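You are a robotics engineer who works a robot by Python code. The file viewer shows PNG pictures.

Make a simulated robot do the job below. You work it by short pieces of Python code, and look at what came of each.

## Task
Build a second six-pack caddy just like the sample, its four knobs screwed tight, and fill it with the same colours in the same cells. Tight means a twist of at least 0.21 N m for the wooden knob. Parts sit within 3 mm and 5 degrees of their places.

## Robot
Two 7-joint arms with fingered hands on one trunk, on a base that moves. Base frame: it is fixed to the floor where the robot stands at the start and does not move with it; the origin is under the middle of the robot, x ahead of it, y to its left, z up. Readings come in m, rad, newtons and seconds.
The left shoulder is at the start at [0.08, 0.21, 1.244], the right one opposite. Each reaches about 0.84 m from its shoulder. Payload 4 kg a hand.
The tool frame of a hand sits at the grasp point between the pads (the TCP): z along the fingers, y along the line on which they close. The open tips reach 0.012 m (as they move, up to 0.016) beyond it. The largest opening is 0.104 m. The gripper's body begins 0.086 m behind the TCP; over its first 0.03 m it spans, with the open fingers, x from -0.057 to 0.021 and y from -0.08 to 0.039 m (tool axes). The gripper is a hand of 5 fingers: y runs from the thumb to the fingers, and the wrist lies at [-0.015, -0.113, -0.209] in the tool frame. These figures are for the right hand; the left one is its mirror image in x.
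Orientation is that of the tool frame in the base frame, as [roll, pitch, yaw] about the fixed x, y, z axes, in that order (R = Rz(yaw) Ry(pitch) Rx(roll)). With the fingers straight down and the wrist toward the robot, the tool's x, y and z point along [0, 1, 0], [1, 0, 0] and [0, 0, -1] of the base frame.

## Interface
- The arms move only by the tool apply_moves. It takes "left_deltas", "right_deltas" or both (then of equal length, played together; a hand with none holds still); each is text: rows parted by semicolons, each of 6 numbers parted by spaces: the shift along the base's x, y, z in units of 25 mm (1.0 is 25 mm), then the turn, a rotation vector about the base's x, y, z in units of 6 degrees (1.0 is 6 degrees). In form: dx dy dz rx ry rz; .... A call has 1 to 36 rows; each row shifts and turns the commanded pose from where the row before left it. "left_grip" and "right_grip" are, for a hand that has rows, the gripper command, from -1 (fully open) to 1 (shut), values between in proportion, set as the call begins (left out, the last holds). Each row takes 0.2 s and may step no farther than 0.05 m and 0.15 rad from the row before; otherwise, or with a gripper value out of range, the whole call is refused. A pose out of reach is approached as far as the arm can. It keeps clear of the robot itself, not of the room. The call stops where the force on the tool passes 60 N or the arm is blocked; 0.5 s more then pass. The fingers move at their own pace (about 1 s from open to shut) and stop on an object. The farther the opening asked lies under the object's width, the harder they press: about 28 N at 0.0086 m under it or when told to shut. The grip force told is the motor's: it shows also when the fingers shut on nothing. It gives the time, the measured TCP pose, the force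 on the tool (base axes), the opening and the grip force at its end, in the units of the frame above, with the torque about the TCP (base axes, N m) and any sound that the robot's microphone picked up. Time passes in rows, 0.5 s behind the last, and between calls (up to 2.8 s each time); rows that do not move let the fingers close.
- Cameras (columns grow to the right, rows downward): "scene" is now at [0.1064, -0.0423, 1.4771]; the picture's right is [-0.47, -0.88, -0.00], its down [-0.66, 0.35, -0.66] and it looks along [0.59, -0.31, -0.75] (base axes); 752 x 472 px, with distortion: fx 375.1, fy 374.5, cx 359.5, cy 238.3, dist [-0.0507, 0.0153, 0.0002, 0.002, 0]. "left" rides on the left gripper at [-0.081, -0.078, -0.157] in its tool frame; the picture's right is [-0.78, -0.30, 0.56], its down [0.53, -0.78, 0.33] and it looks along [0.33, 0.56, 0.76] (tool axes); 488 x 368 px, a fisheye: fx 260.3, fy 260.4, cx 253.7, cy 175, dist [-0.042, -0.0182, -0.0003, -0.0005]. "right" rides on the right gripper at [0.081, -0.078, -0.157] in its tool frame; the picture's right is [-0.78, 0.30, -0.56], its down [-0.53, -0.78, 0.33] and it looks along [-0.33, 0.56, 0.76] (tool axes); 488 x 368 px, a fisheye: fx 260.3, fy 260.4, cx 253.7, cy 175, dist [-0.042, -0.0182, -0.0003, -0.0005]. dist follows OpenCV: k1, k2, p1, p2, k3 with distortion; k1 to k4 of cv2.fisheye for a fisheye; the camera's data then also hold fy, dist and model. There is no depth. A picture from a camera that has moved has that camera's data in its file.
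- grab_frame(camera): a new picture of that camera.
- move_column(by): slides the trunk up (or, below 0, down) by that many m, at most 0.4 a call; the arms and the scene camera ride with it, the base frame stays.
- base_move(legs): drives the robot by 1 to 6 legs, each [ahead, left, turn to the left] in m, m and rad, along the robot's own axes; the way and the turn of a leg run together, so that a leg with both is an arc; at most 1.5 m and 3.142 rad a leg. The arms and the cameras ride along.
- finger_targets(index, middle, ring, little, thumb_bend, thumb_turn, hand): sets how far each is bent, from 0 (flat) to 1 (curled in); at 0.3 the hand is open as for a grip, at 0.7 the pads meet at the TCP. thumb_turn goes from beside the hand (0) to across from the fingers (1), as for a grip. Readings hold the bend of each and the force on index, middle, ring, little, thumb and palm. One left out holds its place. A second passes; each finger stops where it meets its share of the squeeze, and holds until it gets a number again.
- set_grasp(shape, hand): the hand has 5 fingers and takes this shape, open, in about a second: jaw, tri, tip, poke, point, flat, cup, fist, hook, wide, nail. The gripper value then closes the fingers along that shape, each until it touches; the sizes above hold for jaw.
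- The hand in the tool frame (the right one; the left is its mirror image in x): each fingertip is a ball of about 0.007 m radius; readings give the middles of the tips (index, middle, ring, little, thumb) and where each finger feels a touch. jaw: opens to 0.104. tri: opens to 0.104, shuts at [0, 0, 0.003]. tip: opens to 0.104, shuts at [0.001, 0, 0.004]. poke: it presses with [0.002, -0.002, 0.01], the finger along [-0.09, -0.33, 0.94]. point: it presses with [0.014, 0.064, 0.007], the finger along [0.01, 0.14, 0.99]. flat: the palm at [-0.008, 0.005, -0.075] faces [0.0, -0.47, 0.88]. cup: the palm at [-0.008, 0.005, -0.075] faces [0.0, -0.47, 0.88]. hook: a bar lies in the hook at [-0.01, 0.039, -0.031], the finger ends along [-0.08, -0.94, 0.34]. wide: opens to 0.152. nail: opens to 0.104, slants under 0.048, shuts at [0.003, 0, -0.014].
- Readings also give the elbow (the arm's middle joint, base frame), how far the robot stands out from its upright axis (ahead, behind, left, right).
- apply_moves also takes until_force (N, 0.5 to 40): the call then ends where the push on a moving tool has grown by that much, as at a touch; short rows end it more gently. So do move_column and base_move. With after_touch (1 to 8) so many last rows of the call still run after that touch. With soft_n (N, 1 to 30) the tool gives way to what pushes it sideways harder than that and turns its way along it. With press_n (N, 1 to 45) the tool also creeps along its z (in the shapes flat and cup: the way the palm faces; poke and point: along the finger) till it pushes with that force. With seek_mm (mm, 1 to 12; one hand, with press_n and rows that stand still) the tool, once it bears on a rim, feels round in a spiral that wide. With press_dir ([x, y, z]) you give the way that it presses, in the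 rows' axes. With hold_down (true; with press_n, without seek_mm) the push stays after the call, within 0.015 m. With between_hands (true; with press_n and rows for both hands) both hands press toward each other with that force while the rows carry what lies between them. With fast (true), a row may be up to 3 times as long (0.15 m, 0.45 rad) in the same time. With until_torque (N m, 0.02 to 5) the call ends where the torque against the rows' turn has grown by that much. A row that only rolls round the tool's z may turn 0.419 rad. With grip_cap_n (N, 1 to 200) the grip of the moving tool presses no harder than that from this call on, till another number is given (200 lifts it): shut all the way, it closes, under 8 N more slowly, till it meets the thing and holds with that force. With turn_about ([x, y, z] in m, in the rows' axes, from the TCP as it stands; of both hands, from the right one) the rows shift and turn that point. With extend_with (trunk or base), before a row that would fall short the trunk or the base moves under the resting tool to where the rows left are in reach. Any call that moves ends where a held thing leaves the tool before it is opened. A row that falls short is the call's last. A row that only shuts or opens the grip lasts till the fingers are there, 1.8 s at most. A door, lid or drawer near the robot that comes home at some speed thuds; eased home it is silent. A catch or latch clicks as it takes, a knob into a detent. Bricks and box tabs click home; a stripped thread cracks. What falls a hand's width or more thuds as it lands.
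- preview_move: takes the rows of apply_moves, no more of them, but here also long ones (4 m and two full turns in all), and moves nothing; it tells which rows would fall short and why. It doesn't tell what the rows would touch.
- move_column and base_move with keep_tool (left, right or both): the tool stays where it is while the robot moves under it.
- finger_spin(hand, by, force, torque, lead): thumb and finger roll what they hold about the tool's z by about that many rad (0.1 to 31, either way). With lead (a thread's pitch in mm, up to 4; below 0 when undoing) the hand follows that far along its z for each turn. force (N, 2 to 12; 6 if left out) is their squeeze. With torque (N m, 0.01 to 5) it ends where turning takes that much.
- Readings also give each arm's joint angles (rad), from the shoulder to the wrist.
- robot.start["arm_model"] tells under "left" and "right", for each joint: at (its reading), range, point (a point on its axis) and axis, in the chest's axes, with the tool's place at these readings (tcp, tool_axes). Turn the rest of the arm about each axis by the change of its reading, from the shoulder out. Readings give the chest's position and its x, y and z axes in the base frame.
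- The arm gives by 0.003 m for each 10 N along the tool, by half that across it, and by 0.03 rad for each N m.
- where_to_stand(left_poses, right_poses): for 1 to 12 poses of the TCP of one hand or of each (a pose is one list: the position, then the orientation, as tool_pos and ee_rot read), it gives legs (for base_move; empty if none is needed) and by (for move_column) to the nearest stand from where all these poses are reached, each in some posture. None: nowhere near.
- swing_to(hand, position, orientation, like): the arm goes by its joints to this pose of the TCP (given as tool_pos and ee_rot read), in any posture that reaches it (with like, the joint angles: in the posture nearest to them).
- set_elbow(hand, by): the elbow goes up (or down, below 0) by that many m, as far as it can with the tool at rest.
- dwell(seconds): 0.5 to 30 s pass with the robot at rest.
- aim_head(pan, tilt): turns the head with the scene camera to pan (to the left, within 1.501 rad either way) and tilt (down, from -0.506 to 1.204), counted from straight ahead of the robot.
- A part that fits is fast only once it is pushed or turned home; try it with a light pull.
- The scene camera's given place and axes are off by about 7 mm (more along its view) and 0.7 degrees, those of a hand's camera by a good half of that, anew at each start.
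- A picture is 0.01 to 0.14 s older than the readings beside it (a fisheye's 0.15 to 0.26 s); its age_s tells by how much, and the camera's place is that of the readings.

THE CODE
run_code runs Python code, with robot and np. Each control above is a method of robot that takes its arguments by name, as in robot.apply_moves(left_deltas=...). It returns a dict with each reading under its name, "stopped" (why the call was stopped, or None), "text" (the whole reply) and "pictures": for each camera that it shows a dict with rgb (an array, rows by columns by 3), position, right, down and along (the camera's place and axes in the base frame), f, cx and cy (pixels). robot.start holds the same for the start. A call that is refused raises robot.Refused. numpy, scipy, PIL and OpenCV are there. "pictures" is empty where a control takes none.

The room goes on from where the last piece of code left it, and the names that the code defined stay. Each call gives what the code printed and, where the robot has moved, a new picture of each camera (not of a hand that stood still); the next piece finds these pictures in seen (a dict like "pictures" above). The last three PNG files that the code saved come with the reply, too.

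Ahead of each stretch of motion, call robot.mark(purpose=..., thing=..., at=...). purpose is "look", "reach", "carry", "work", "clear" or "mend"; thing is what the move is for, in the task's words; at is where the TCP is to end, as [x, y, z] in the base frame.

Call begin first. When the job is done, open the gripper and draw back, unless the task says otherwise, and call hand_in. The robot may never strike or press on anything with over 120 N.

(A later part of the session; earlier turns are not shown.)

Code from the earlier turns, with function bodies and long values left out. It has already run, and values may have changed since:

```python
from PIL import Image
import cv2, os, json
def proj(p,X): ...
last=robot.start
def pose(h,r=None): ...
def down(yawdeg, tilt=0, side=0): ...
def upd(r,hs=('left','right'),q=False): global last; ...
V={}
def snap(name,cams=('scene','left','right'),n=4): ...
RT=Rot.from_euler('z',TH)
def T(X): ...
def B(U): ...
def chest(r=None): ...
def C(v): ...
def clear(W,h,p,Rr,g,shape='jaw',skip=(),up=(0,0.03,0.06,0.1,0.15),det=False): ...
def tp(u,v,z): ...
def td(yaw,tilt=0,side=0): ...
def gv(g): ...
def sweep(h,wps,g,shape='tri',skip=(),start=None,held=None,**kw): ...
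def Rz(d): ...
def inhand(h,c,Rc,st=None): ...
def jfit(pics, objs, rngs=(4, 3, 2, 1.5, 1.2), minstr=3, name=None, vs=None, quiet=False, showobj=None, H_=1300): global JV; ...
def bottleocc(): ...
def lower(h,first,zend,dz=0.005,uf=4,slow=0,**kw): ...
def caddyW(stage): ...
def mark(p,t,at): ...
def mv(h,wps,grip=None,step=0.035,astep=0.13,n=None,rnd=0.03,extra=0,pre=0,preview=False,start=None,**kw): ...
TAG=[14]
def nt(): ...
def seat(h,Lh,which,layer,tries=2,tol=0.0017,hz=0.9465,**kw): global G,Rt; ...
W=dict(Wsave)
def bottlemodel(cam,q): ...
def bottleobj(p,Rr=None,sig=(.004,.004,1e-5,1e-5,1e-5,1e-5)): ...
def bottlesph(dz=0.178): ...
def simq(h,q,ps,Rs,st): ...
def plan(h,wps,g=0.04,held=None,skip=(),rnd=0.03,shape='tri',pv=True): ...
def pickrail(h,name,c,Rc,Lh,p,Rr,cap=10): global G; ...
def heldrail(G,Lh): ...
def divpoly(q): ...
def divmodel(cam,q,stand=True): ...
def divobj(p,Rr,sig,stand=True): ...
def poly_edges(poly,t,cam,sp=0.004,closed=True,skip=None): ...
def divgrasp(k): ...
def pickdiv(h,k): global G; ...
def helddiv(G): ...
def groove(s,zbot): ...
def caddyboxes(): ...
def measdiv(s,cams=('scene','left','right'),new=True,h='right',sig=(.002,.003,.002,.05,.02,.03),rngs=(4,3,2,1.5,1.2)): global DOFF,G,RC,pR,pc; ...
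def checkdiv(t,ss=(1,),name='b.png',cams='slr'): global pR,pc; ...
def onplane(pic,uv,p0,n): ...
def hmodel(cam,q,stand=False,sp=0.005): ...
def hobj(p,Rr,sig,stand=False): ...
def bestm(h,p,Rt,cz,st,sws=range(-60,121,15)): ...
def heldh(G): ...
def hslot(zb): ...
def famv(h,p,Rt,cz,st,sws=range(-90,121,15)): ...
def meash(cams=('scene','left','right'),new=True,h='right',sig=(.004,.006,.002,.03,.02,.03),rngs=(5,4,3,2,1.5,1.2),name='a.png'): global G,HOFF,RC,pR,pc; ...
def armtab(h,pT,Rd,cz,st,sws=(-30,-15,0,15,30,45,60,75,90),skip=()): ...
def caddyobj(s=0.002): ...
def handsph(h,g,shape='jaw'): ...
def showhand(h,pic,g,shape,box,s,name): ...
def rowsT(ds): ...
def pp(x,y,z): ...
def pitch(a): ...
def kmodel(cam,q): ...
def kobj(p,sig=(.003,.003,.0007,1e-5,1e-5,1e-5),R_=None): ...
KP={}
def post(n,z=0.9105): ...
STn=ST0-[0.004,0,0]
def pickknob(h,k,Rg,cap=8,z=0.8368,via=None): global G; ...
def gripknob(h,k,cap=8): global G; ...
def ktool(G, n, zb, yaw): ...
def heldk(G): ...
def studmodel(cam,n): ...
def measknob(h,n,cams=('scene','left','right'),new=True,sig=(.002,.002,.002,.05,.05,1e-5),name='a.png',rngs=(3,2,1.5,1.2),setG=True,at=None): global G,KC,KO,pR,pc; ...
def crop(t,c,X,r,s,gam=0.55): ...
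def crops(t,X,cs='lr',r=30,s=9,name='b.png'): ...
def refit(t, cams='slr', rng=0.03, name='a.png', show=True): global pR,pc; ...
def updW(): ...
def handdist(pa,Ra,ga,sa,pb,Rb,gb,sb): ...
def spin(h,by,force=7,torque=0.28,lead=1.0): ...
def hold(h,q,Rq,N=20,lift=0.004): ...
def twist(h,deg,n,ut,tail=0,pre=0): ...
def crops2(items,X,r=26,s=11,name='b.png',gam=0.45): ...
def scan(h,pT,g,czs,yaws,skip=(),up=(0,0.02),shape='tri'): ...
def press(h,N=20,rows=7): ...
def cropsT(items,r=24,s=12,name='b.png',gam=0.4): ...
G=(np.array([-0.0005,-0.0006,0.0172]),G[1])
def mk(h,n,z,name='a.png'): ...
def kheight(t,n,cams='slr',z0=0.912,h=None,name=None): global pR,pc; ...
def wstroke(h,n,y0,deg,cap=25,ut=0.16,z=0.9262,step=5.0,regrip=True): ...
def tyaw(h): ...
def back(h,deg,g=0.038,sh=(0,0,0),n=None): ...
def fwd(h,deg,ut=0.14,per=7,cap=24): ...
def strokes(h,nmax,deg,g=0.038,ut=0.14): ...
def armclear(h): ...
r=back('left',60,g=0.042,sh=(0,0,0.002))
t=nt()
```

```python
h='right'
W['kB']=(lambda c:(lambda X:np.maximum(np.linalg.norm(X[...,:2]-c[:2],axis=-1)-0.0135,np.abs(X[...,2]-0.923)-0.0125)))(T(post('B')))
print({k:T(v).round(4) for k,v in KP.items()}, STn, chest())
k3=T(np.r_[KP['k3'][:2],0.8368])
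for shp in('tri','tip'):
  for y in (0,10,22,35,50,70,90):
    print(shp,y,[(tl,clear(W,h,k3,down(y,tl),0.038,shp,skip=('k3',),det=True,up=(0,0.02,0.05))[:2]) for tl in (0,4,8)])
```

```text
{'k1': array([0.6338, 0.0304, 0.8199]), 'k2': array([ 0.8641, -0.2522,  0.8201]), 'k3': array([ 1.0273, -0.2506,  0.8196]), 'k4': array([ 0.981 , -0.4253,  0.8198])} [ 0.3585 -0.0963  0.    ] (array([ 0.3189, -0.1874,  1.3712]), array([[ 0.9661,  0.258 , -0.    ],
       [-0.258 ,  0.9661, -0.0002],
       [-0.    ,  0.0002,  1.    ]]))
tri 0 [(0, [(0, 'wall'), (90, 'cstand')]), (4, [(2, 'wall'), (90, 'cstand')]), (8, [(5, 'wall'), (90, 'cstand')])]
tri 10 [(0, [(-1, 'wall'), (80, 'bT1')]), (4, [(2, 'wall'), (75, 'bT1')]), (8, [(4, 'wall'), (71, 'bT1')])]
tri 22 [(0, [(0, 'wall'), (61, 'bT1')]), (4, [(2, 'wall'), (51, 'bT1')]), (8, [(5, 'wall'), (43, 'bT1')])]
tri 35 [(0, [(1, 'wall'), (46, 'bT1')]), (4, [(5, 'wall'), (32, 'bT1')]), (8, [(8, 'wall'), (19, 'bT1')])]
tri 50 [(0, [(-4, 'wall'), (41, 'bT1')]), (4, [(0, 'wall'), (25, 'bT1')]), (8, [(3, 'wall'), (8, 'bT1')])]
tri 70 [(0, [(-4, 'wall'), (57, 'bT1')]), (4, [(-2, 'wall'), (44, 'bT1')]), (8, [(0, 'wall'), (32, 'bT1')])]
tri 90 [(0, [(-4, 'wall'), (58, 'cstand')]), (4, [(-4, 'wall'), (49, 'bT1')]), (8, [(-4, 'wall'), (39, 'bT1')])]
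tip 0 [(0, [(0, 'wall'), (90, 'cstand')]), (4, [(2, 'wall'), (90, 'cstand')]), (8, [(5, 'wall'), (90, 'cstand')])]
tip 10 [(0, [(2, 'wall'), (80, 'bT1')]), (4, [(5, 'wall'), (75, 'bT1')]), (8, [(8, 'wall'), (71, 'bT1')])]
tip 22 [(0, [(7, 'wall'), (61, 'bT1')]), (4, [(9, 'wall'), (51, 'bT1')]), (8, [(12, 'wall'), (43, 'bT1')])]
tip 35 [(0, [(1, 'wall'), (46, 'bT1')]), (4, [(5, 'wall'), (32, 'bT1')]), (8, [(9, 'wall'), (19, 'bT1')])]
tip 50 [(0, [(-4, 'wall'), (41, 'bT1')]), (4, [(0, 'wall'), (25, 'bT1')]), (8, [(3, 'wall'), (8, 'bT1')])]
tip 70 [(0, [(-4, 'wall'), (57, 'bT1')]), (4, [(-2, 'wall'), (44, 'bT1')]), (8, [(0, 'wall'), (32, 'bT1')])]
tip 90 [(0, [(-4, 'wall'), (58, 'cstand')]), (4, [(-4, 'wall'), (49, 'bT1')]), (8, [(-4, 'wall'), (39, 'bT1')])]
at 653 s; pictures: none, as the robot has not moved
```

```python
for y in (25,30,35,40):
    print(y,[(tl,clear(W,h,k3+down(y,tl).apply([0,-0.002,0]),down(y,tl),0.032,'tri',skip=('k3',),det=True,up=(0,0.02,0.05))[:2]) for tl in (4,8,11)])
for cz in (1.30,1.37): print(cz,armtab(h,k3,down(35,8),cz,STn))
for n in 'CD':
  pT=T(post(n,0.9275)); print(n,pT)
  for y in range(-30,181,15):
    print(' ',y,clear(W,h,pT,down(y),0.036,'tri',skip=('t'+n,'cp8','cp9'),det=True,up=(0,))[:2],'|',armtab(h,pT,down(y),1.37,STn,sws=(-15,0,15,30,45,60,75,90)))
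```

```text
25 [(4, [(6, 'wall'), (45, 'bT1')]), (8, [(9, 'wall'), (36, 'bT1')]), (11, [(11, 'wall'), (31, 'bT1')])]
30 [(4, [(7, 'wall'), (37, 'bT1')]), (8, [(10, 'wall'), (26, 'bT1')]), (11, [(12, 'wall'), (20, 'bT1')])]
35 [(4, [(7, 'wall'), (31, 'bT1')]), (8, [(11, 'wall'), (18, 'bT1')]), (11, [(9, 'bT1'), (13, 'wall')])]
40 [(4, [(4, 'wall'), (26, 'bT1')]), (8, [(9, 'wall'), (11, 'bT1')]), (11, [(1, 'bT1'), (12, 'wall')])]
1.3 -30:-14chandle/0.63 -15:13chandle/0.63 0:11bW1/0.63 15:5bW1/0.63 30:10bW1/0.63 45:19bW1/0.63 60:23bT1/0.63 75:23bT1/0.63 90:24bT1/0.63
1.37 -30:27bT1/0.18 -15:27bT1/0.18 0:27bT1/0.18 15:27bT1/0.18 30:27bT1/0.18 45:27bT1/0.18 60:27bT1/0.18 75:27bT1/0.18 90:27bT1/0.18
C [ 0.7437 -0.2413  0.9275]
  -30 [(-22, 'chandle'), (27, 'cp6')] | -15:4chandle/0.70 0:4chandle/0.64 15:4chandle/0.39 30:4chandle/0.44 45:4chandle/0.43 60:4chandle/0.42 75:4chandle/0.39 90:4chandle/0.31
  -15 [(-21, 'chandle'), (28, 'cp6')] | -15:9chandle/0.65 0:9chandle/0.65 15:9chandle/0.65 30:9chandle/0.30 45:9chandle/0.37 60:9chandle/0.37 75:9chandle/0.32 90:9chandle/0.25
  0 [(-1, 'chandle'), (28, 'cp6')] | -15:18chandle/0.63 0:18chandle/0.63 15:18chandle/0.63 30:18chandle/0.45 45:18chandle/0.32 60:18chandle/0.32 75:18chandle/0.29 90:18chandle/0.22
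  15 [(-14, 'chandle'), (28, 'cp6')] | -15:35chandle/0.63 0:35chandle/0.63 15:35chandle/0.63 30:35chandle/0.58 45:35chandle/0.31 60:35chandle/0.34 75:35chandle/0.30 90:35chandle/0.23
  30 [(-3, 'chandle'), (28, 'cp6')] | -15:51chandle/0.67 0:55chandle/0.67 15:55chandle/0.67 30:55chandle/0.61 45:55chandle/0.37 60:55chandle/0.40 75:55chandle/0.35 90:55chandle/0.27
  45 [(12, 'chandle'), (27, 'cp6')] | -15:59chandle/0.61 0:69chandle/0.70 15:76bO2/0.73 30:76chandle/0.53 45:76chandle/0.33 60:76chandle/0.41 75:76chandle/0.42 90:76chandle/0.33
  60 [(26, 'cp6'), (33, 'chandle')] | -15:59chandle/0.39 0:70bO2/0.53 15:67bO2/0.51 30:73bO2/0.35 45:84bO2/0.36 60:91bW1/0.47 75:91bW1/0.51 90:91bW1/0.40
  75 [(25, 'cp6'), (47, 'cp3')] | -15:54chandle/0.27 0:63bO2/0.37 15:60bO2/0.50 30:68bO2/0.48 45:84bO2/0.51 60:88bW1/0.57 75:88bW1/0.59 90:88bW1/0.47
  90 [(25, 'cp6'), (47, 'cp3')] | -15:44chandle/0.13 0:59bO2/0.22 15:55bO2/0.35 30:66bO2/0.50 45:84bO2/0.67 60:89bW1/0.70 75:89bW1/0.67 90:89bW1/0.53
  105 [(25, 'cp6'), (45, 'cp5')] | -15:36chandle/0.02 0:57bO2/0.10 15:53bO2/0.22 30:64bO2/0.36 45:86bW1/0.52 60:92bW1/0.69 75:96bW1/0.74 90:96bW1/0.58
  120 [(25, 'cp6'), (45, 'cp5')] | -15:24chandle/-0.08 0:55chandle/-0.01 15:52bO2/0.10 30:64bO2/0.23 45:86bW1/0.39 60:96bW1/0.55 75:103bW1/0.71 90:109bW1/0.62
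  135 [(25, 'cp6'), (35, 'chandle')] | -15:13chandle/-0.15 0:43chandle/-0.10 15:50bO2/-0.00 30:61bO2/0.12 45:87bW1/0.26 60:100bW1/0.41 75:110bW1/0.57 90:119bW1/0.66
  150 [(25, 'chandle'), (25, 'cp6')] | -15:4chandle/-0.20 0:31chandle/-0.17 15:48bO2/-0.09 30:57bO2/0.02 45:85bO2/0.15 60:103bW1/0.29 75:118bW1/0.44 90:130bW1/0.59
  165 [(18, 'chandle'), (26, 'cp6')] | -15:-6chandle/-0.24 0:18chandle/-0.22 15:47chandle/-0.16 30:57bO2/-0.06 45:83bO2/0.06 60:108bW1/0.19 75:124bW1/0.33 90:140bW1/0.47
  180 [(17, 'chandle'), (27, 'cp6')] | -15:-11chandle/-0.25 0:5chandle/-0.26 15:33chandle/-0.21 30:58bO2/-0.13 45:82bO2/-0.02 60:109chandle/0.11 75:126chandle/0.25 90:139chandle/0.39
D [ 0.5994 -0.2962  0.9275]
  -30 [(5, 'bO2'), (27, 'cp7')] | -15:122chandle/0.37 0:122chandle/0.39 15:122chandle/0.37 30:122chandle/0.34 45:122chandle/0.15 60:122chandle/-0.13 75:122chandle/-0.21 90:118chandle/-0.22
  -15 [(3, 'bO2'), (28, 'cp7')] | -15:138chandle/0.28 0:138chandle/0.28 15:138chandle/0.28 30:138chandle/0.25 45:138chandle/0.21 60:138chandle/0.16 75:138chandle/-0.04 90:138chandle/-0.30
  0 [(7, 'bO2'), (28, 'cp7')] | -15:141bO2/0.25 0:141bO2/0.26 15:141bO2/0.25 30:141bO2/0.23 45:141bO2/0.19 60:141bO2/0.15 75:141bO2/0.10 90:141bO2/0.04
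  15 [(9, 'bO2'), (20, 'chandle')] | -15:129bO2/0.32 0:129bO2/0.33 15:129bO2/0.32 30:129bO2/0.29 45:129bO2/0.24 60:129bO2/0.18 75:129bO2/0.11 90:129bO2/0.04
  30 [(12, 'bO2'), (16, 'chandle')] | -15:117bO2/0.42 0:117bO2/0.42 15:117bO2/0.42 30:117bO2/0.39 45:117bO2/0.32 60:117bO2/0.23 75:117bO2/0.14 90:117bO2/0.04
  45 [(16, 'bO2'), (17, 'chandle')] | -15:106bO2/0.38 0:106bO2/0.46 15:106bO2/0.46 30:106bO2/0.46 45:106bO2/0.39 60:106bO2/0.28 75:106bO2/0.16 90:106bO2/0.04
  60 [(15, 'bO2'), (19, 'chandle')] | -15:97bO2/0.20 0:97bO2/0.32 15:97bO2/0.47 30:97bO2/0.52 45:97bO2/0.45 60:97bO2/0.31 75:97bO2/0.17 90:97bO2/0.03
  75 [(16, 'bO2'), (25, 'cp7')] | -15:90bO2/0.06 0:91bO2/0.17 15:91bO2/0.31 30:91bO2/0.48 45:91bO2/0.50 60:91bO2/0.34 75:91bO2/0.18 90:91bO2/0.06
  90 [(16, 'bO2'), (21, 'chandle')] | -15:83bO2/-0.06 0:83bO2/0.04 15:85bO2/0.18 30:89bO2/0.34 45:89bO2/0.53 60:89bO2/0.36 75:89bO2/0.19 90:89bO2/0.20
  105 [(15, 'bO2'), (17, 'chandle')] | -15:77bO2/-0.16 0:76bO2/-0.07 15:79bO2/0.06 30:84bO2/0.22 45:88bO2/0.41 60:90bO2/0.37 75:90bO2/0.19 90:90bO2/0.30
  120 [(18, 'bO2'), (21, 'chandle')] | -15:75bO2/-0.23 0:72bO2/-0.16 15:74bO2/-0.04 30:79bO2/0.11 45:87bO2/0.30 60:93bO2/0.37 75:94bO2/0.34 90:94bO2/0.35
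  135 [(22, 'bO2'), (25, 'cp7')] | -15:71chandle/-0.29 0:69bO2/-0.24 15:68bO2/-0.13 30:75bO2/0.02 45:85bO2/0.19 60:91bW1/0.37 75:91bW1/0.49 90:91bW1/0.38
  150 [(25, 'cp7'), (26, 'chandle')] | -15:54chandle/-0.33 0:69chandle/-0.30 15:67bO2/-0.21 30:72bO2/-0.07 45:83bO2/0.10 60:92bW1/0.29 75:92bW1/0.49 90:92bW1/0.41
  165 [(21, 'chandle'), (26, 'cp7')] | -15:35chandle/-0.34 0:48chandle/-0.34 15:62chandle/-0.27 30:70chandle/-0.14 45:72chandle/0.02 60:72chandle/0.20 75:72chandle/0.40 90:72chandle/0.42
  180 [(15, 'chandle'), (27, 'cp7')] | -15:16chandle/-0.34 0:28chandle/-0.36 15:40chandle/-0.31 30:47chandle/-0.20 45:51chandle/-0.05 60:51chandle/0.13 75:51chandle/0.32 90:51chandle/0.42
at 653 s; pictures: none, as the robot has not moved
```

```python
h='right'
p,R_=pose(h); print(T(p),tyaw(h))
Rg=td(31,8)
w1=[(p+[0,0,0.05],R_),(tp(0.60,-0.27,1.06),td(90)),(tp(0.76,-0.30,1.06),td(60,3)),(tp(0.90,-0.245,0.99),td(36,6))]
ok=plan(h,w1,g=0.006,shape='tip',skip=('cp4','cp5'),rnd=0.04)
print(clear(W,h,np.array([0.90,-0.245,0.99]),down(36,6),0.104,'tri',det=True,up=(0,)))
```

```text
[ 0.5663 -0.2066  0.9037] 110.91063238899578
hand clear [(1, 'cp7', 0), (4, 'chandle', 23), (41, 'cp1', 0), (51, 'tD', 0)] of 50
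arm clear [(65, 'chandle'), (75, 'bO2'), (127, 'bW1')] end q [ 0.91  1.14 -1.81  1.5   1.07 -0.58  0.12] elbow [ 0.59 -0.54  1.25]
17 every row is in reach
[(106, 'chandle'), (113, 'bT1'), (115, 'cp8'), (117, 'tC')]
at 653 s; pictures: scene
```

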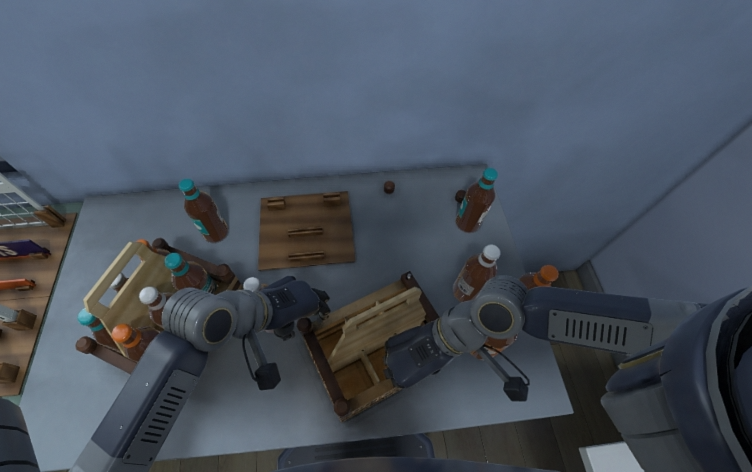

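```python
w1=[(p+[0,0,0.05],R_),(tp(0.59,-0.29,1.065),td(90)),(tp(0.76,-0.325,1.07),td(60,3)),(tp(0.90,-0.245,0.99),td(36,6))]
ok=plan(h,w1,g=0.006,shape='tip',skip=('cp7',),rnd=0.04)
```

```text
hand clear [(6, 'cp5', 0), (19, 'chandle', 14), (22, 'cp4', 0), (41, 'cp1', 0)] of 54
arm clear [(65, 'chandle'), (75, 'bO2'), (127, 'bW1')] end q [ 0.89  1.21 -1.88  1.5   1.09 -0.51  0.18] elbow [ 0.6  -0.54  1.27]
18 every row is in reach
at 653 s; pictures: scene
```

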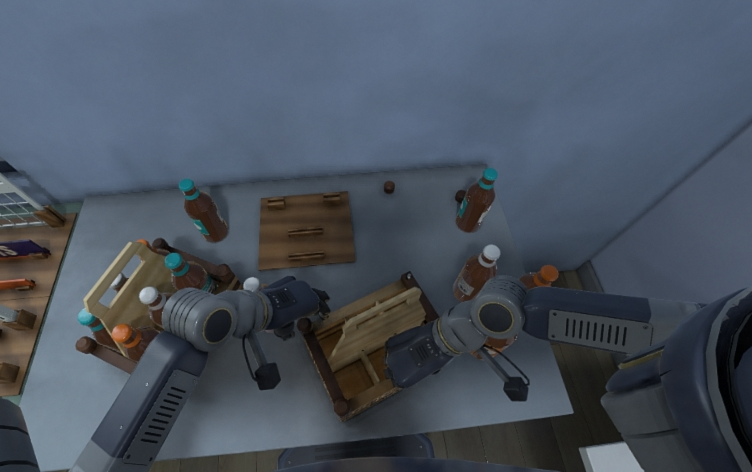

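```python
mark('reach','third knob',np.r_[KP['k3'][:2],0.8368])
r=mv(h,w1,rnd=0.04)
if not r['stopped']:
    r=upd(robot.set_grasp(shape='tri',hand=h),(h,))
    t=nt(); snap(t,('scene','right'),4)
    o=jfit([C(t+'s'),C(t+'r')],[kobj(KP['k3'],(.004,.004,.0005,1e-5,1e-5,1e-5))]+bottleocc(),minstr=2,name='a.png')
    print(o[0][0],KP['k3'],T(o[0][0]))
```

```text
t 657.8 stopped: None
  right pos [ 0.8091 -0.4689  0.9813] rot [ 3.046 -0.004  1.946] F [0.4, -0.2, -0.2] T [0.03, -0.01, -0.01] gap 0.0058 gf 0.1 ff [0.0, 0.0, 0.0, 0.0, 0.0, 0.0]
t 658.7 stopped: None
  right pos [ 0.809  -0.469   0.9813] rot [ 3.046 -0.004  1.946] F [0.2, -0.5, -0.7] T [0.03, 0.0, -0.02] gap 0.0942 gf 0.2 ff [0.0, 0.1, 0.0, 0.1, 0.0, 0.0]
 obj 0 dx [ 0.9 -0.5 -0.   0.   0.  -0. ] sd [1.4 1.2 0.5 0.  0.  0. ] [('s', 75, 0.18), ('r', 67, 0.14)]
[ 0.9309 -0.5036  0.8196] [ 0.9301 -0.5031  0.8196] [ 1.0282 -0.2509  0.8196]
at 660 s; pictures: scene, right, a.png
```

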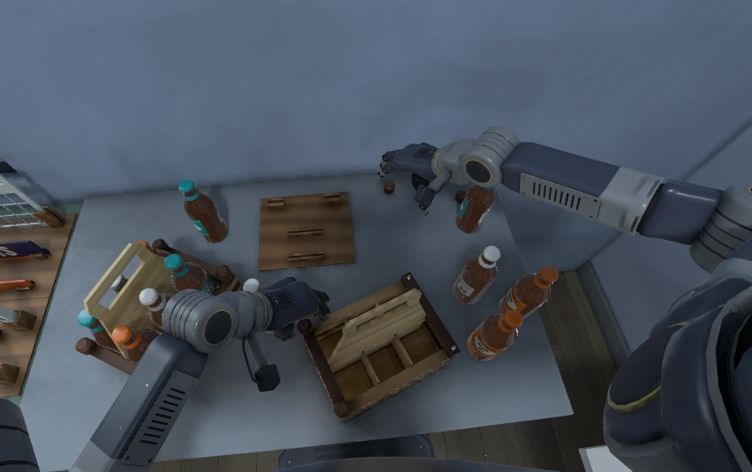

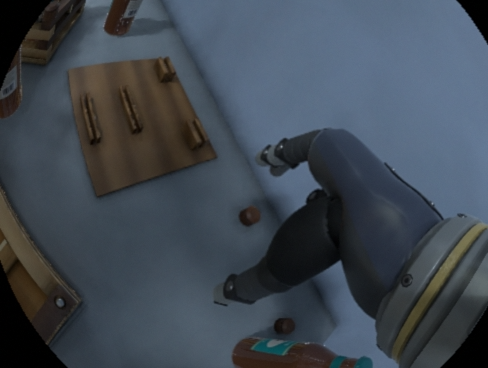

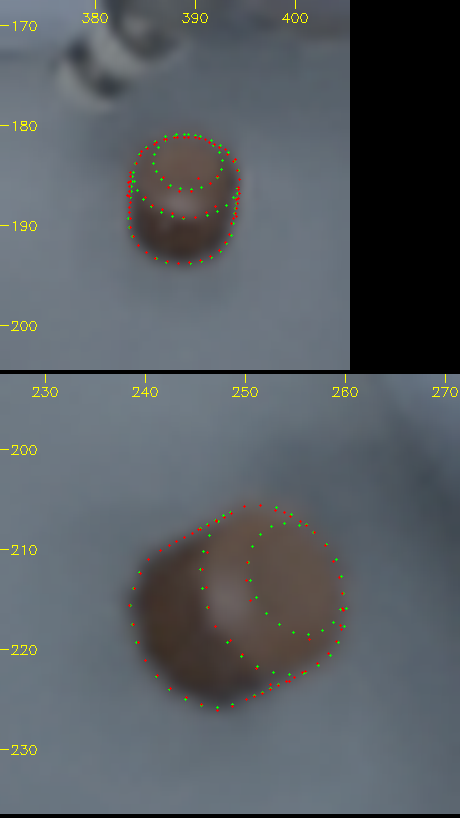

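```python
KP['k3']=o[0][0].copy()
o=jfit([C(t+'s'),C(t+'r')],[kobj(KP['k4'],(.004,.004,.0005,1e-5,1e-5,1e-5))]+bottleocc(),minstr=2,name='b.png')
print(T(o[0][0]),T(KP['k4'])); k4new=o[0][0].copy()
Rg=td(31,8)
pg=np.r_[KP['k3'][:2],0.8368]+Rg.apply([0,-0.001,0])
hv=pg+B(np.array([-0.006,0,0.036]))-B(np.zeros(3))
w=[(hv+B(np.array([-0.03,0,0.03]))-B(np.zeros(3)),Rg),(hv,Rg)]
ok=plan(h,w,g=0.034,shape='tri',rnd=0.02)
if ok:
    r=mv(h,w,grip=gv(0.034),step=0.025,rnd=0.02)
    t=nt(); snap(t,('scene','right'),4)
    o=jfit([C(t+'s'),C(t+'r')],[kobj(KP['k3'],(.003,.003,.0005,1e-5,1e-5,1e-5))]+bottleocc(),minstr=2,name='a.png')
    print(o[0][0],KP['k3'],T(o[0][0]),'in tool',inhand(h,*o[0])[0].round(4), 'want', Rg.inv().apply(KP['k3']-hv).round(4), np.round(last[h+'_fingertips'],4).tolist())
```

```text
obj 0 dx [ 0.3 -0.8  0.  -0.   0.   0. ] sd [1.4 1.4 0.5 0.  0.  0. ] [('s', 30, 0.18), ('r', 54, 0.19)]
[ 0.9815 -0.426   0.8198] [ 0.981  -0.4253  0.8198]
hand clear [(14, 'wall', 16), (19, 'k3', 16), (42, 'bT1', 16), (92, 'cstand', 16)] of 17
arm clear [(50, 'bT1'), (84, 'bW1'), (120, 'bO1')] end q [ 0.4   0.96 -1.53  0.57  1.76 -0.37 -0.75] elbow [ 0.65 -0.42  1.2 ]
6 every row is in reach
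t 665.1 stopped: None
  right pos [ 0.9234 -0.5029  0.8742] rot [3.    0.003 1.855] F [0.1, -0.1, 0.8] T [0.01, -0.02, -0.05] gap 0.0345 gf 0.1 ff [0.0, 0.0, 0.0, 0.1, 0.1, 0.0]
 obj 0 dx [-1.   1.1 -0.  -0.   0.   0. ] sd [1.1 1.  0.5 0.  0.  0. ] [('s', 31, 0.16), ('r', 51, 0.18)]
[ 0.9299 -0.5025  0.8196] [ 0.9309 -0.5036  0.8196] [ 1.027  -0.2501  0.8196] in tool [-0.0013 -0.0014  0.055 ] want [-0.0031 -0.0013  0.0534] [[0.0086, 0.023, 0.0037], [-0.0082, 0.0242, 0.0042], [-0.0244, -0.0068, -0.0563], [-0.0363, -0.0077, -0.0621], [0.0002, -0.0251, 0.0032]]
at 665 s; pictures: scene, right, b.png, a.png
```

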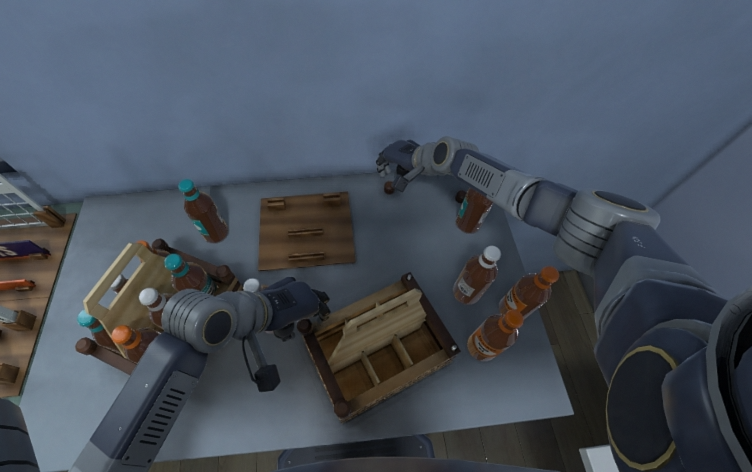

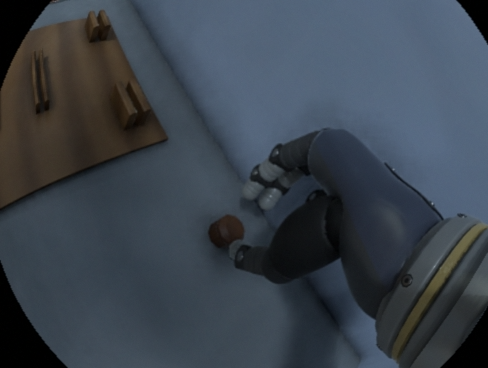

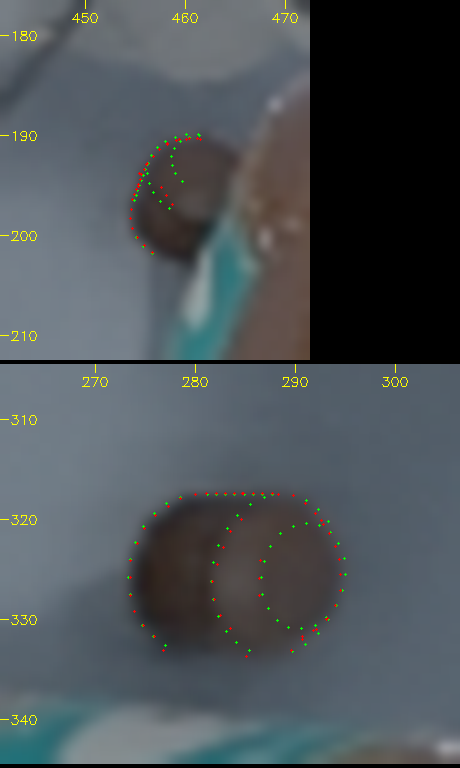

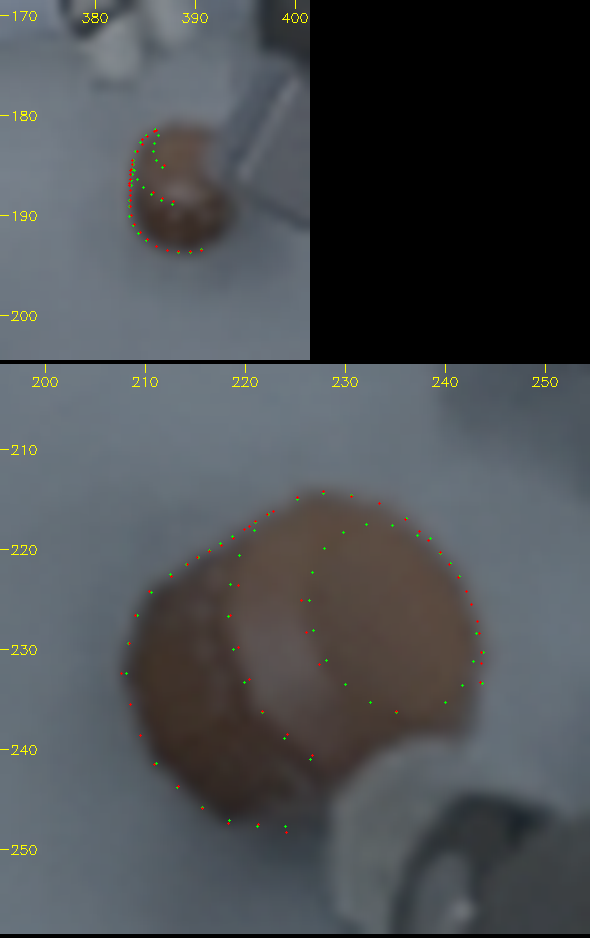

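```python
KP['k3']=(KP['k3']+2*o[0][0])/3; KP['k4']=k4new
pg=np.r_[KP['k3'][:2],0.8362]; pg[:2]-=Rg.apply([0,-0.0005,0.0037])[:2]
w=[(pg+[0,0,0.024],Rg),(pg,Rg)]
sweep(h,w,0.034,'tri',rnd=0.008)
r=mv(h,w,step=0.012,astep=0.08,until_force=3,rnd=0.008)
if r['stopped'] or max(r[h+'_finger forces'])>1: print('TOUCH',r.get(h+'_touch'))
else: gripknob(h,'k3',8)
```

```text
hand clear [(2, 'k3', 3), (8, 'wall', 3), (26, 'bT1', 4), (73, 'cstand', 4)] of 5
t 667.1 stopped: None
  right pos [ 0.9307 -0.501   0.8361] rot [3.003 0.004 1.854] F [0.4, -0.1, 0.0] T [-0.02, 0.0, -0.03] gap 0.0345 gf 0.1 ff [0.0, 0.0, 0.0, 0.1, 0.1, 0.1]
t 668.2 stopped: None
  right pos [ 0.9308 -0.5011  0.8366] rot [3.001 0.003 1.854] F [-0.5, -0.3, -0.3] T [-0.04, 0.02, -0.01] gap 0.0197 gf 5.4 ff [1.6, 1.9, 0.0, 0.0, 3.4, 0.1]
[[0.0059, 0.0104, 0.0031], [-0.0054, 0.0131, 0.0025], None, None, [-0.001, -0.0137, 0.0032]] [[0.0087, 0.0152, 0.0043], [-0.0001, -0.0192, 0.0031]]
 obj 0 dx [ 0.8  0.1  0.  -0.4  0.1 -0. ] sd [1.1 0.9 0.7 1.  1.1 0. ] [('s', 22, 0.12), ('r', 35, 0.35)]
G [-0.0016 -0.0026  0.0168] axis in tool [ 0.003  0.144 -0.99 ]
at 668 s; pictures: scene, right, a.png
```

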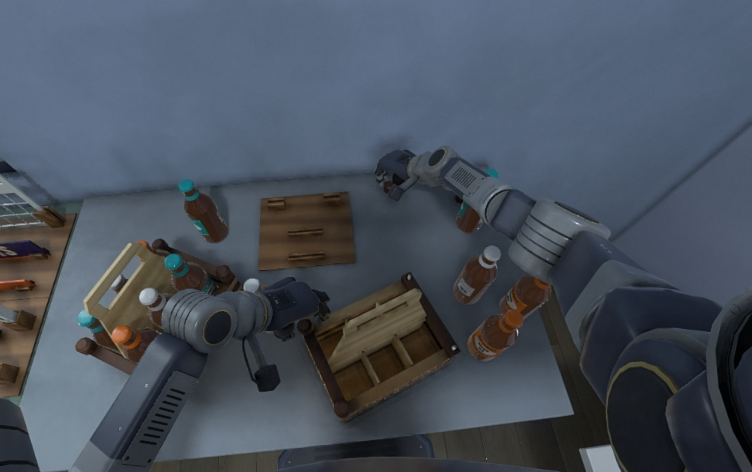

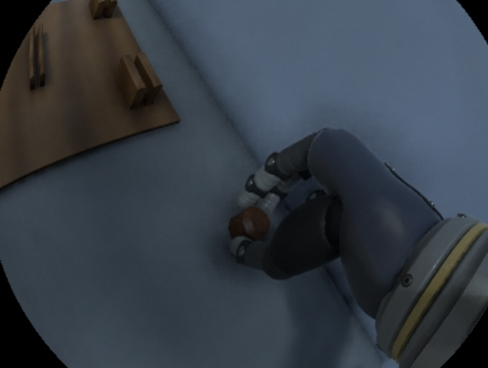

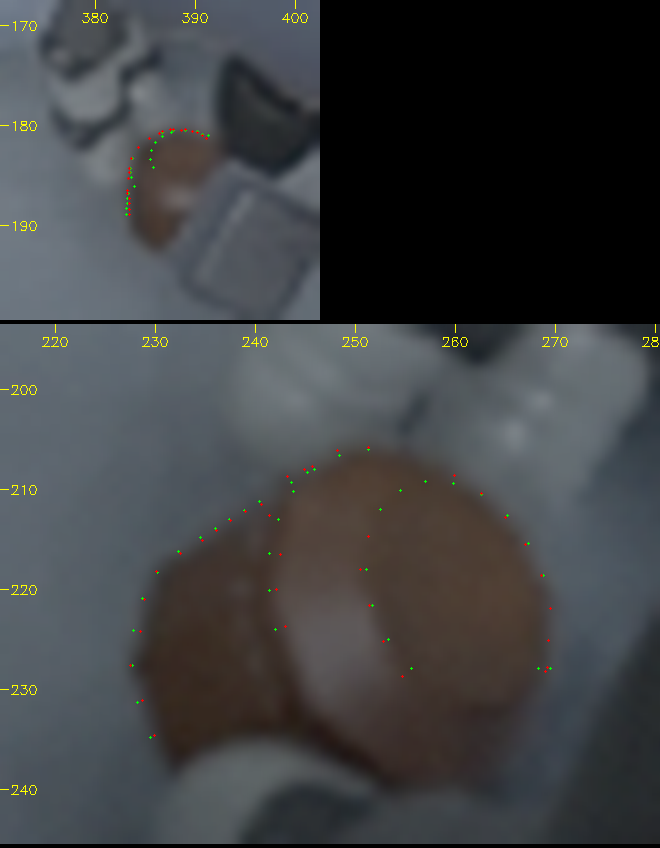

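```python
n='C'
pt,Rt=ktool(G,n,0.931,150)
p,R_=pose(h)
w=[(p+B(np.array([-0.01,0,0.04]))-B(np.zeros(3)),R_),(tp(0.92,-0.245,0.955),td(70,8)),(pt+[0,0,0.03]+B(np.array([0.04,-0.005,0]))-B(np.zeros(3)),Rz(-20)*Rt),(pt,Rt)]
ok=plan(h,w,g=0.02,shape='tri',held=heldk(G),rnd=0.025)
for y in (160,150,120,90,60,50,45):
    p_,R2=ktool(G,n,0.9135,y); print(y,clear(W,h,T(p_),RT.inv()*R2,0.034,'tri',skip=('tC','cp8'),det=True,up=(0,))[:3])
```

```text
hand clear [(11, 'wall', 0), (16, 'tC', 58), (25, 'cp8', 58), (28, 'bT1', 0)] of 59
held clear [(4, 'tC', 58), (16, 'cp8', 58), (36, 'cp6', 58), (44, 'wall', 0)]
arm clear [(36, 'bT1'), (63, 'bW1'), (112, 'bO1')] end q [ 0.59  1.06 -1.69  1.08  1.85 -1.65 -2.12] elbow [ 0.64 -0.47  1.23]
20 every row is in reach
160 [(24, 'chandle'), (28, 'cp6'), (47, 'cp3')]
150 [(28, 'chandle'), (28, 'cp6'), (47, 'cp3')]
120 [(29, 'cp6'), (47, 'chandle'), (48, 'cp3')]
90 [(28, 'cp6'), (37, 'bW1'), (48, 'cp3')]
60 [(28, 'cp6'), (38, 'bW1'), (47, 'cp3')]
50 [(28, 'cp6'), (41, 'chandle'), (43, 'bW1')]
45 [(28, 'cp6'), (35, 'chandle'), (45, 'bW1')]
at 668 s; pictures: scene
```

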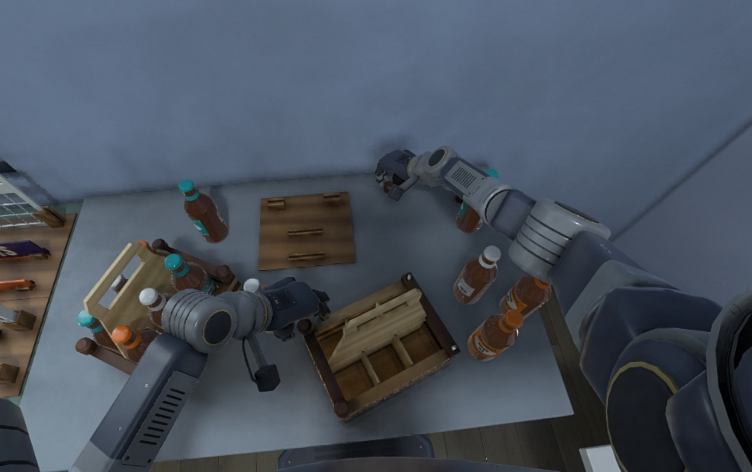

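```python
mark('carry','third knob',pt-[0,0,0.0175])
r=mv(h,w,rnd=0.025)
print(last[h+'_joint angles'],last[h+'_elbow'],last.get(h+'_touch'))
if not r['stopped']: t=measknob(h,n)
```

```text
t 673.2 stopped: None
  right pos [ 0.6561 -0.4234  0.9447] rot [ 2.994 -0.014 -2.354] F [-0.2, 0.4, 0.2] T [0.02, 0.0, -0.01] gap 0.0196 gf 5.4 ff [2.1, 2.6, 0.0, 0.0, 4.2, 0.0]
[0.578, 1.075, -1.705, 1.066, 1.869, -1.642, -2.121] [0.5032, -0.6234, 1.2265] [[0.0047, 0.0101, 0.0024], [-0.0081, 0.0127, 0.002], None, None, [-0.001, -0.0123, 0.0019]]
 obj 0 dx [-1.5 -2.   1.6 -0.2 -0.7  0. ] sd [1.1 0.7 0.7 1.8 2.5 0. ] [('l', 22, 0.54), ('r', 23, 0.52)]
 obj 1 dx [-0.9  0.1  0.   0.  -0.   0. ] sd [0.6 0.5 0.  0.  0.  0.1] [('s', 898, 0.35), ('l', 931, 0.29), ('r', 484, 0.33)]
knob off (base xy, mm) [ 2.3 -0.8] bottom z 0.9292 tilt [ 0.7 -0.4] G [-0.0031 -0.0043  0.015 ] plate [ 0.5687 -0.3209  0.8306] 6.17
at 673 s; pictures: scene, right, a.png
```

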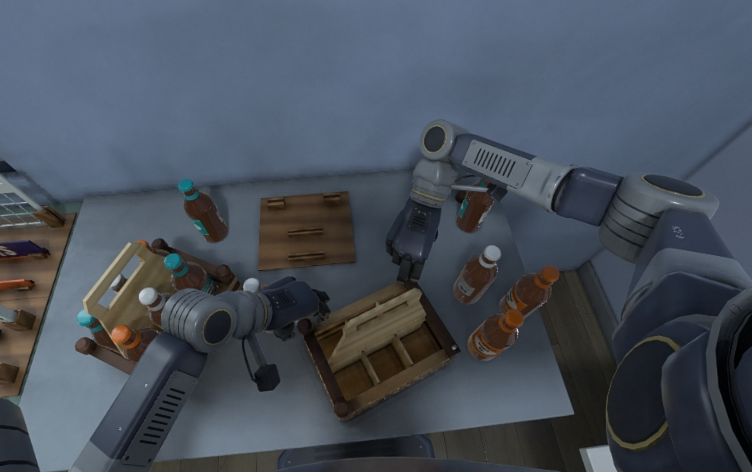

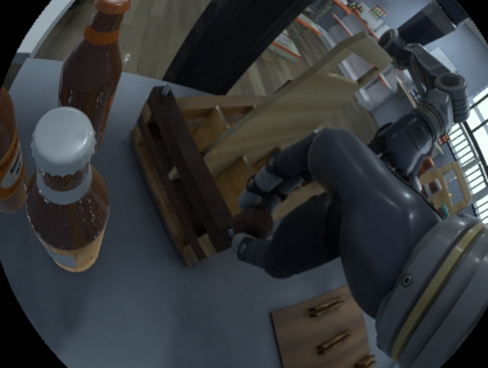

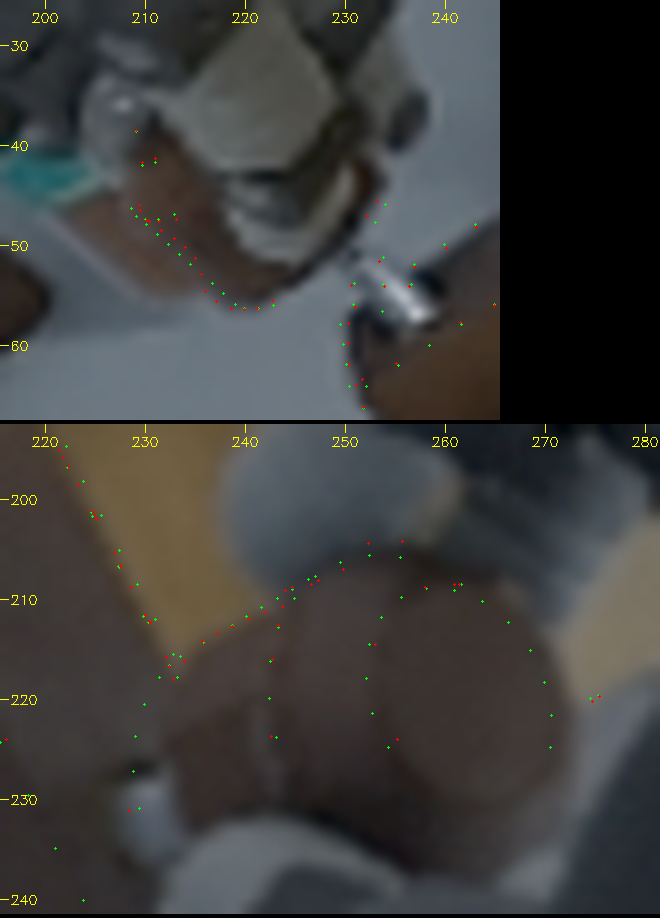

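```python
t=measknob(h,n,sig=(.002,.002,.002,.05,.05,1e-5))
cropsT
```

```text
obj 0 dx [ 0.8 -0.6  1.2  0.1 -0.1 -0. ] sd [1.  0.7 0.6 1.9 2.5 0. ] [('l', 17, 0.44), ('r', 31, 0.38)]
 obj 1 dx [ 0.  -0.1  0.   0.  -0.   0. ] sd [0.6 0.5 0.  0.  0.  0.1] [('s', 898, 0.35), ('l', 929, 0.3), ('r', 481, 0.3)]
knob off (base xy, mm) [2.5 0.3] bottom z 0.9304 tilt [ 0.9 -0.4] G [-0.0039 -0.0036  0.0139] plate [ 0.5687 -0.321   0.8306] 6.18
at 673 s; pictures: a.png
```

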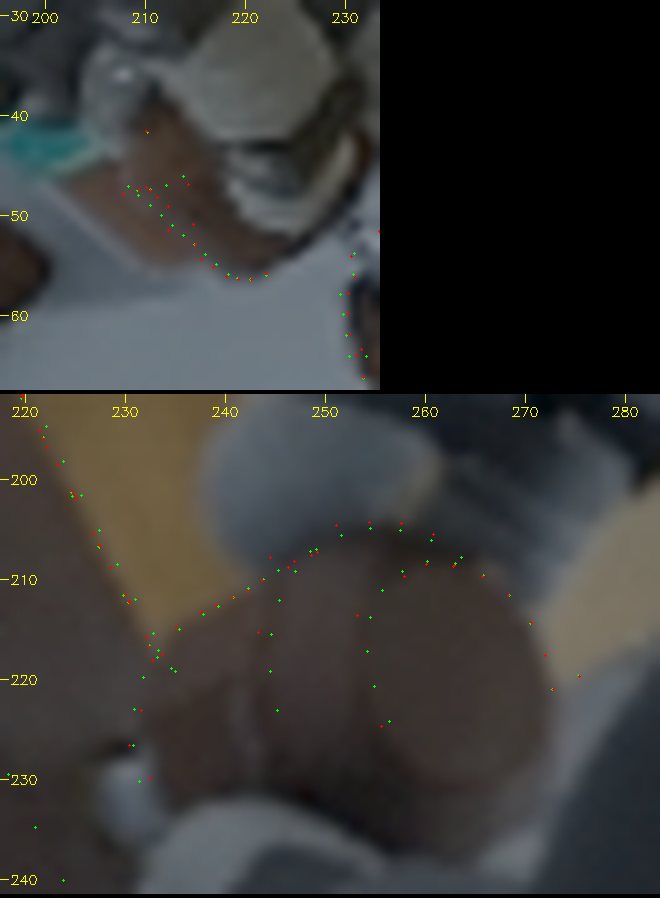

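```python
print(np.round(last[h+'_fingertips'],4)[[0,1,4]])
KO=np.array([0.0022,0.0005,0])
p,R_=pose(h)
r=lower(h,(p+np.r_[-KO[:2],-0.002],R_),p[2]-0.021,dz=0.002,uf=2.5)
print('went down %.4f'%(p[2]-pose(h)[0][2]),r.get(h+'_touch'))
t=measknob(h,n,setG=False)
```

```text
[[ 0.0083  0.0144  0.0039]
 [-0.0097  0.0182  0.003 ]
 [ 0.0003 -0.0183  0.0029]]
t 675.0 stopped: stopped in row 6 (right hand): the force on the tool changed by as much as was asked; the commanded pose now lies on the row's line, as far along as the tool got
  right pos [ 0.6529 -0.4243  0.9386] rot [ 2.994 -0.014 -2.356] F [0.5, 0.5, -0.1] T [0.0, 0.02, -0.02] gap 0.0206 gf 6.8 ff [2.3, 3.1, 0.0, 0.1, 5.0, 0.0]
went down 0.0061 [[0.0065, 0.0089, 0.0033], [-0.0074, 0.013, 0.0034], None, None, [-0.001, -0.0121, 0.0023]]
 obj 0 dx [-0.3 -0.8 -0.7  0.1 -0.1 -0. ] sd [0.9 0.7 0.6 1.9 2.5 0. ] [('l', 18, 0.29), ('r', 29, 0.36)]
 obj 1 dx [ 0.3 -0.2  0.   0.  -0.   0. ] sd [0.6 0.5 0.  0.  0.  0.1] [('s', 901, 0.36), ('l', 915, 0.29), ('r', 476, 0.33)]
knob off (base xy, mm) [-0.2 -0.3] bottom z 0.9236 tilt [ 1.  -0.5] G [-0.0046 -0.0042  0.0145] plate [ 0.569  -0.3212  0.8306] 6.18
at 675 s; pictures: scene, right, a.png
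```

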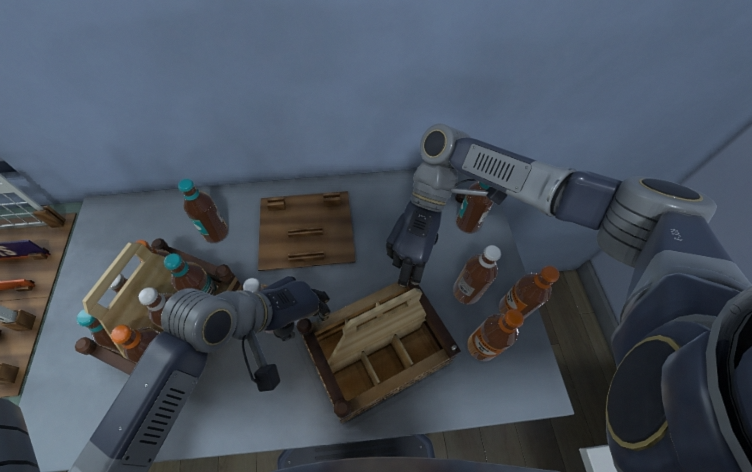

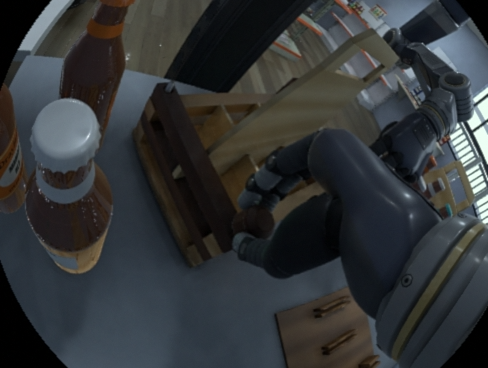

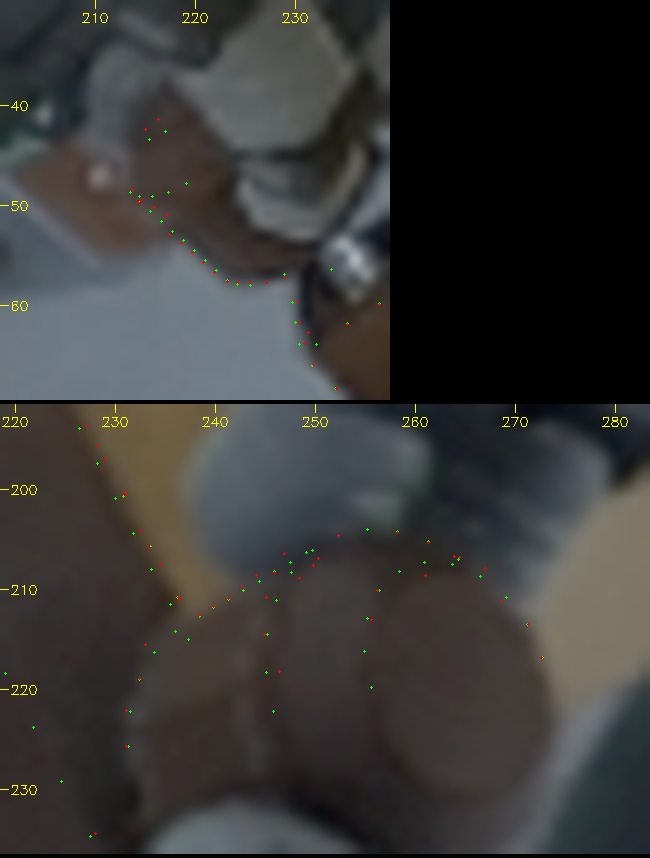

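```python
def ovl(keys,n,KCs,r=22,s=14,name='a.png'):
    ims=[]
    for k,KC_ in zip(keys,KCs):
        pic=C(k); c=proj(pic,post(n,0.925)).round().astype(int); a=pic['rgb'][c[1]-r:c[1]+r,c[0]-r:c[0]+r].astype(float)
        lo,hi=np.percentile(a,1),np.percentile(a,90); a=np.clip((a-lo)/(hi-lo),0,1)**0.7*255
        im=np.array(Image.fromarray(a.astype(np.uint8)).resize((2*r*s,2*r*s),Image.LANCZOS)).copy()
        def dot(X,col):
            for uv in proj(pic,np.atleast_2d(X)): cv2.circle(im,tuple(((uv-c+r+0.5)*s).round().astype(int).tolist()),2,col,-1)
        th=np.linspace(0,2*np.pi,17)[:-1]; ring=np.c_[np.cos(th),np.sin(th),0*th]
        dot(post(n,0.9106)+0.003*ring,(255,0,0)); dot(post(n,0.924)+0.003*ring,(255,255,0))
        if KC_ is not None:
            dot(KC_[0]+KC_[1].apply(0.0133*ring),(0,255,0)); dot(KC_[0]+KC_[1].apply([[0,0,0],[0,0,0.0245]]),(0,255,255))
        ims.append(im)
    rows=[np.hstack(ims[i:i+2]) for i in range(0,len(ims),2)]
    Image.fromarray(np.vstack(rows)).save(name)
import cv2
t2=TAG[0]; t1=t2-1
KC2=KC
st=V[str(t1)+'r']['state']; G2=inhand(h,*KC2); p1,R1=pose(h,st); KC1=(p1+R1.apply(G2[0]),R1*G2[1])
ovl([f'{t1}l',f'{t1}r',f'{t2}l',f'{t2}r'],n,[KC1,KC1,KC2,KC2])
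```

```text
at 675 s; pictures: a.png
```

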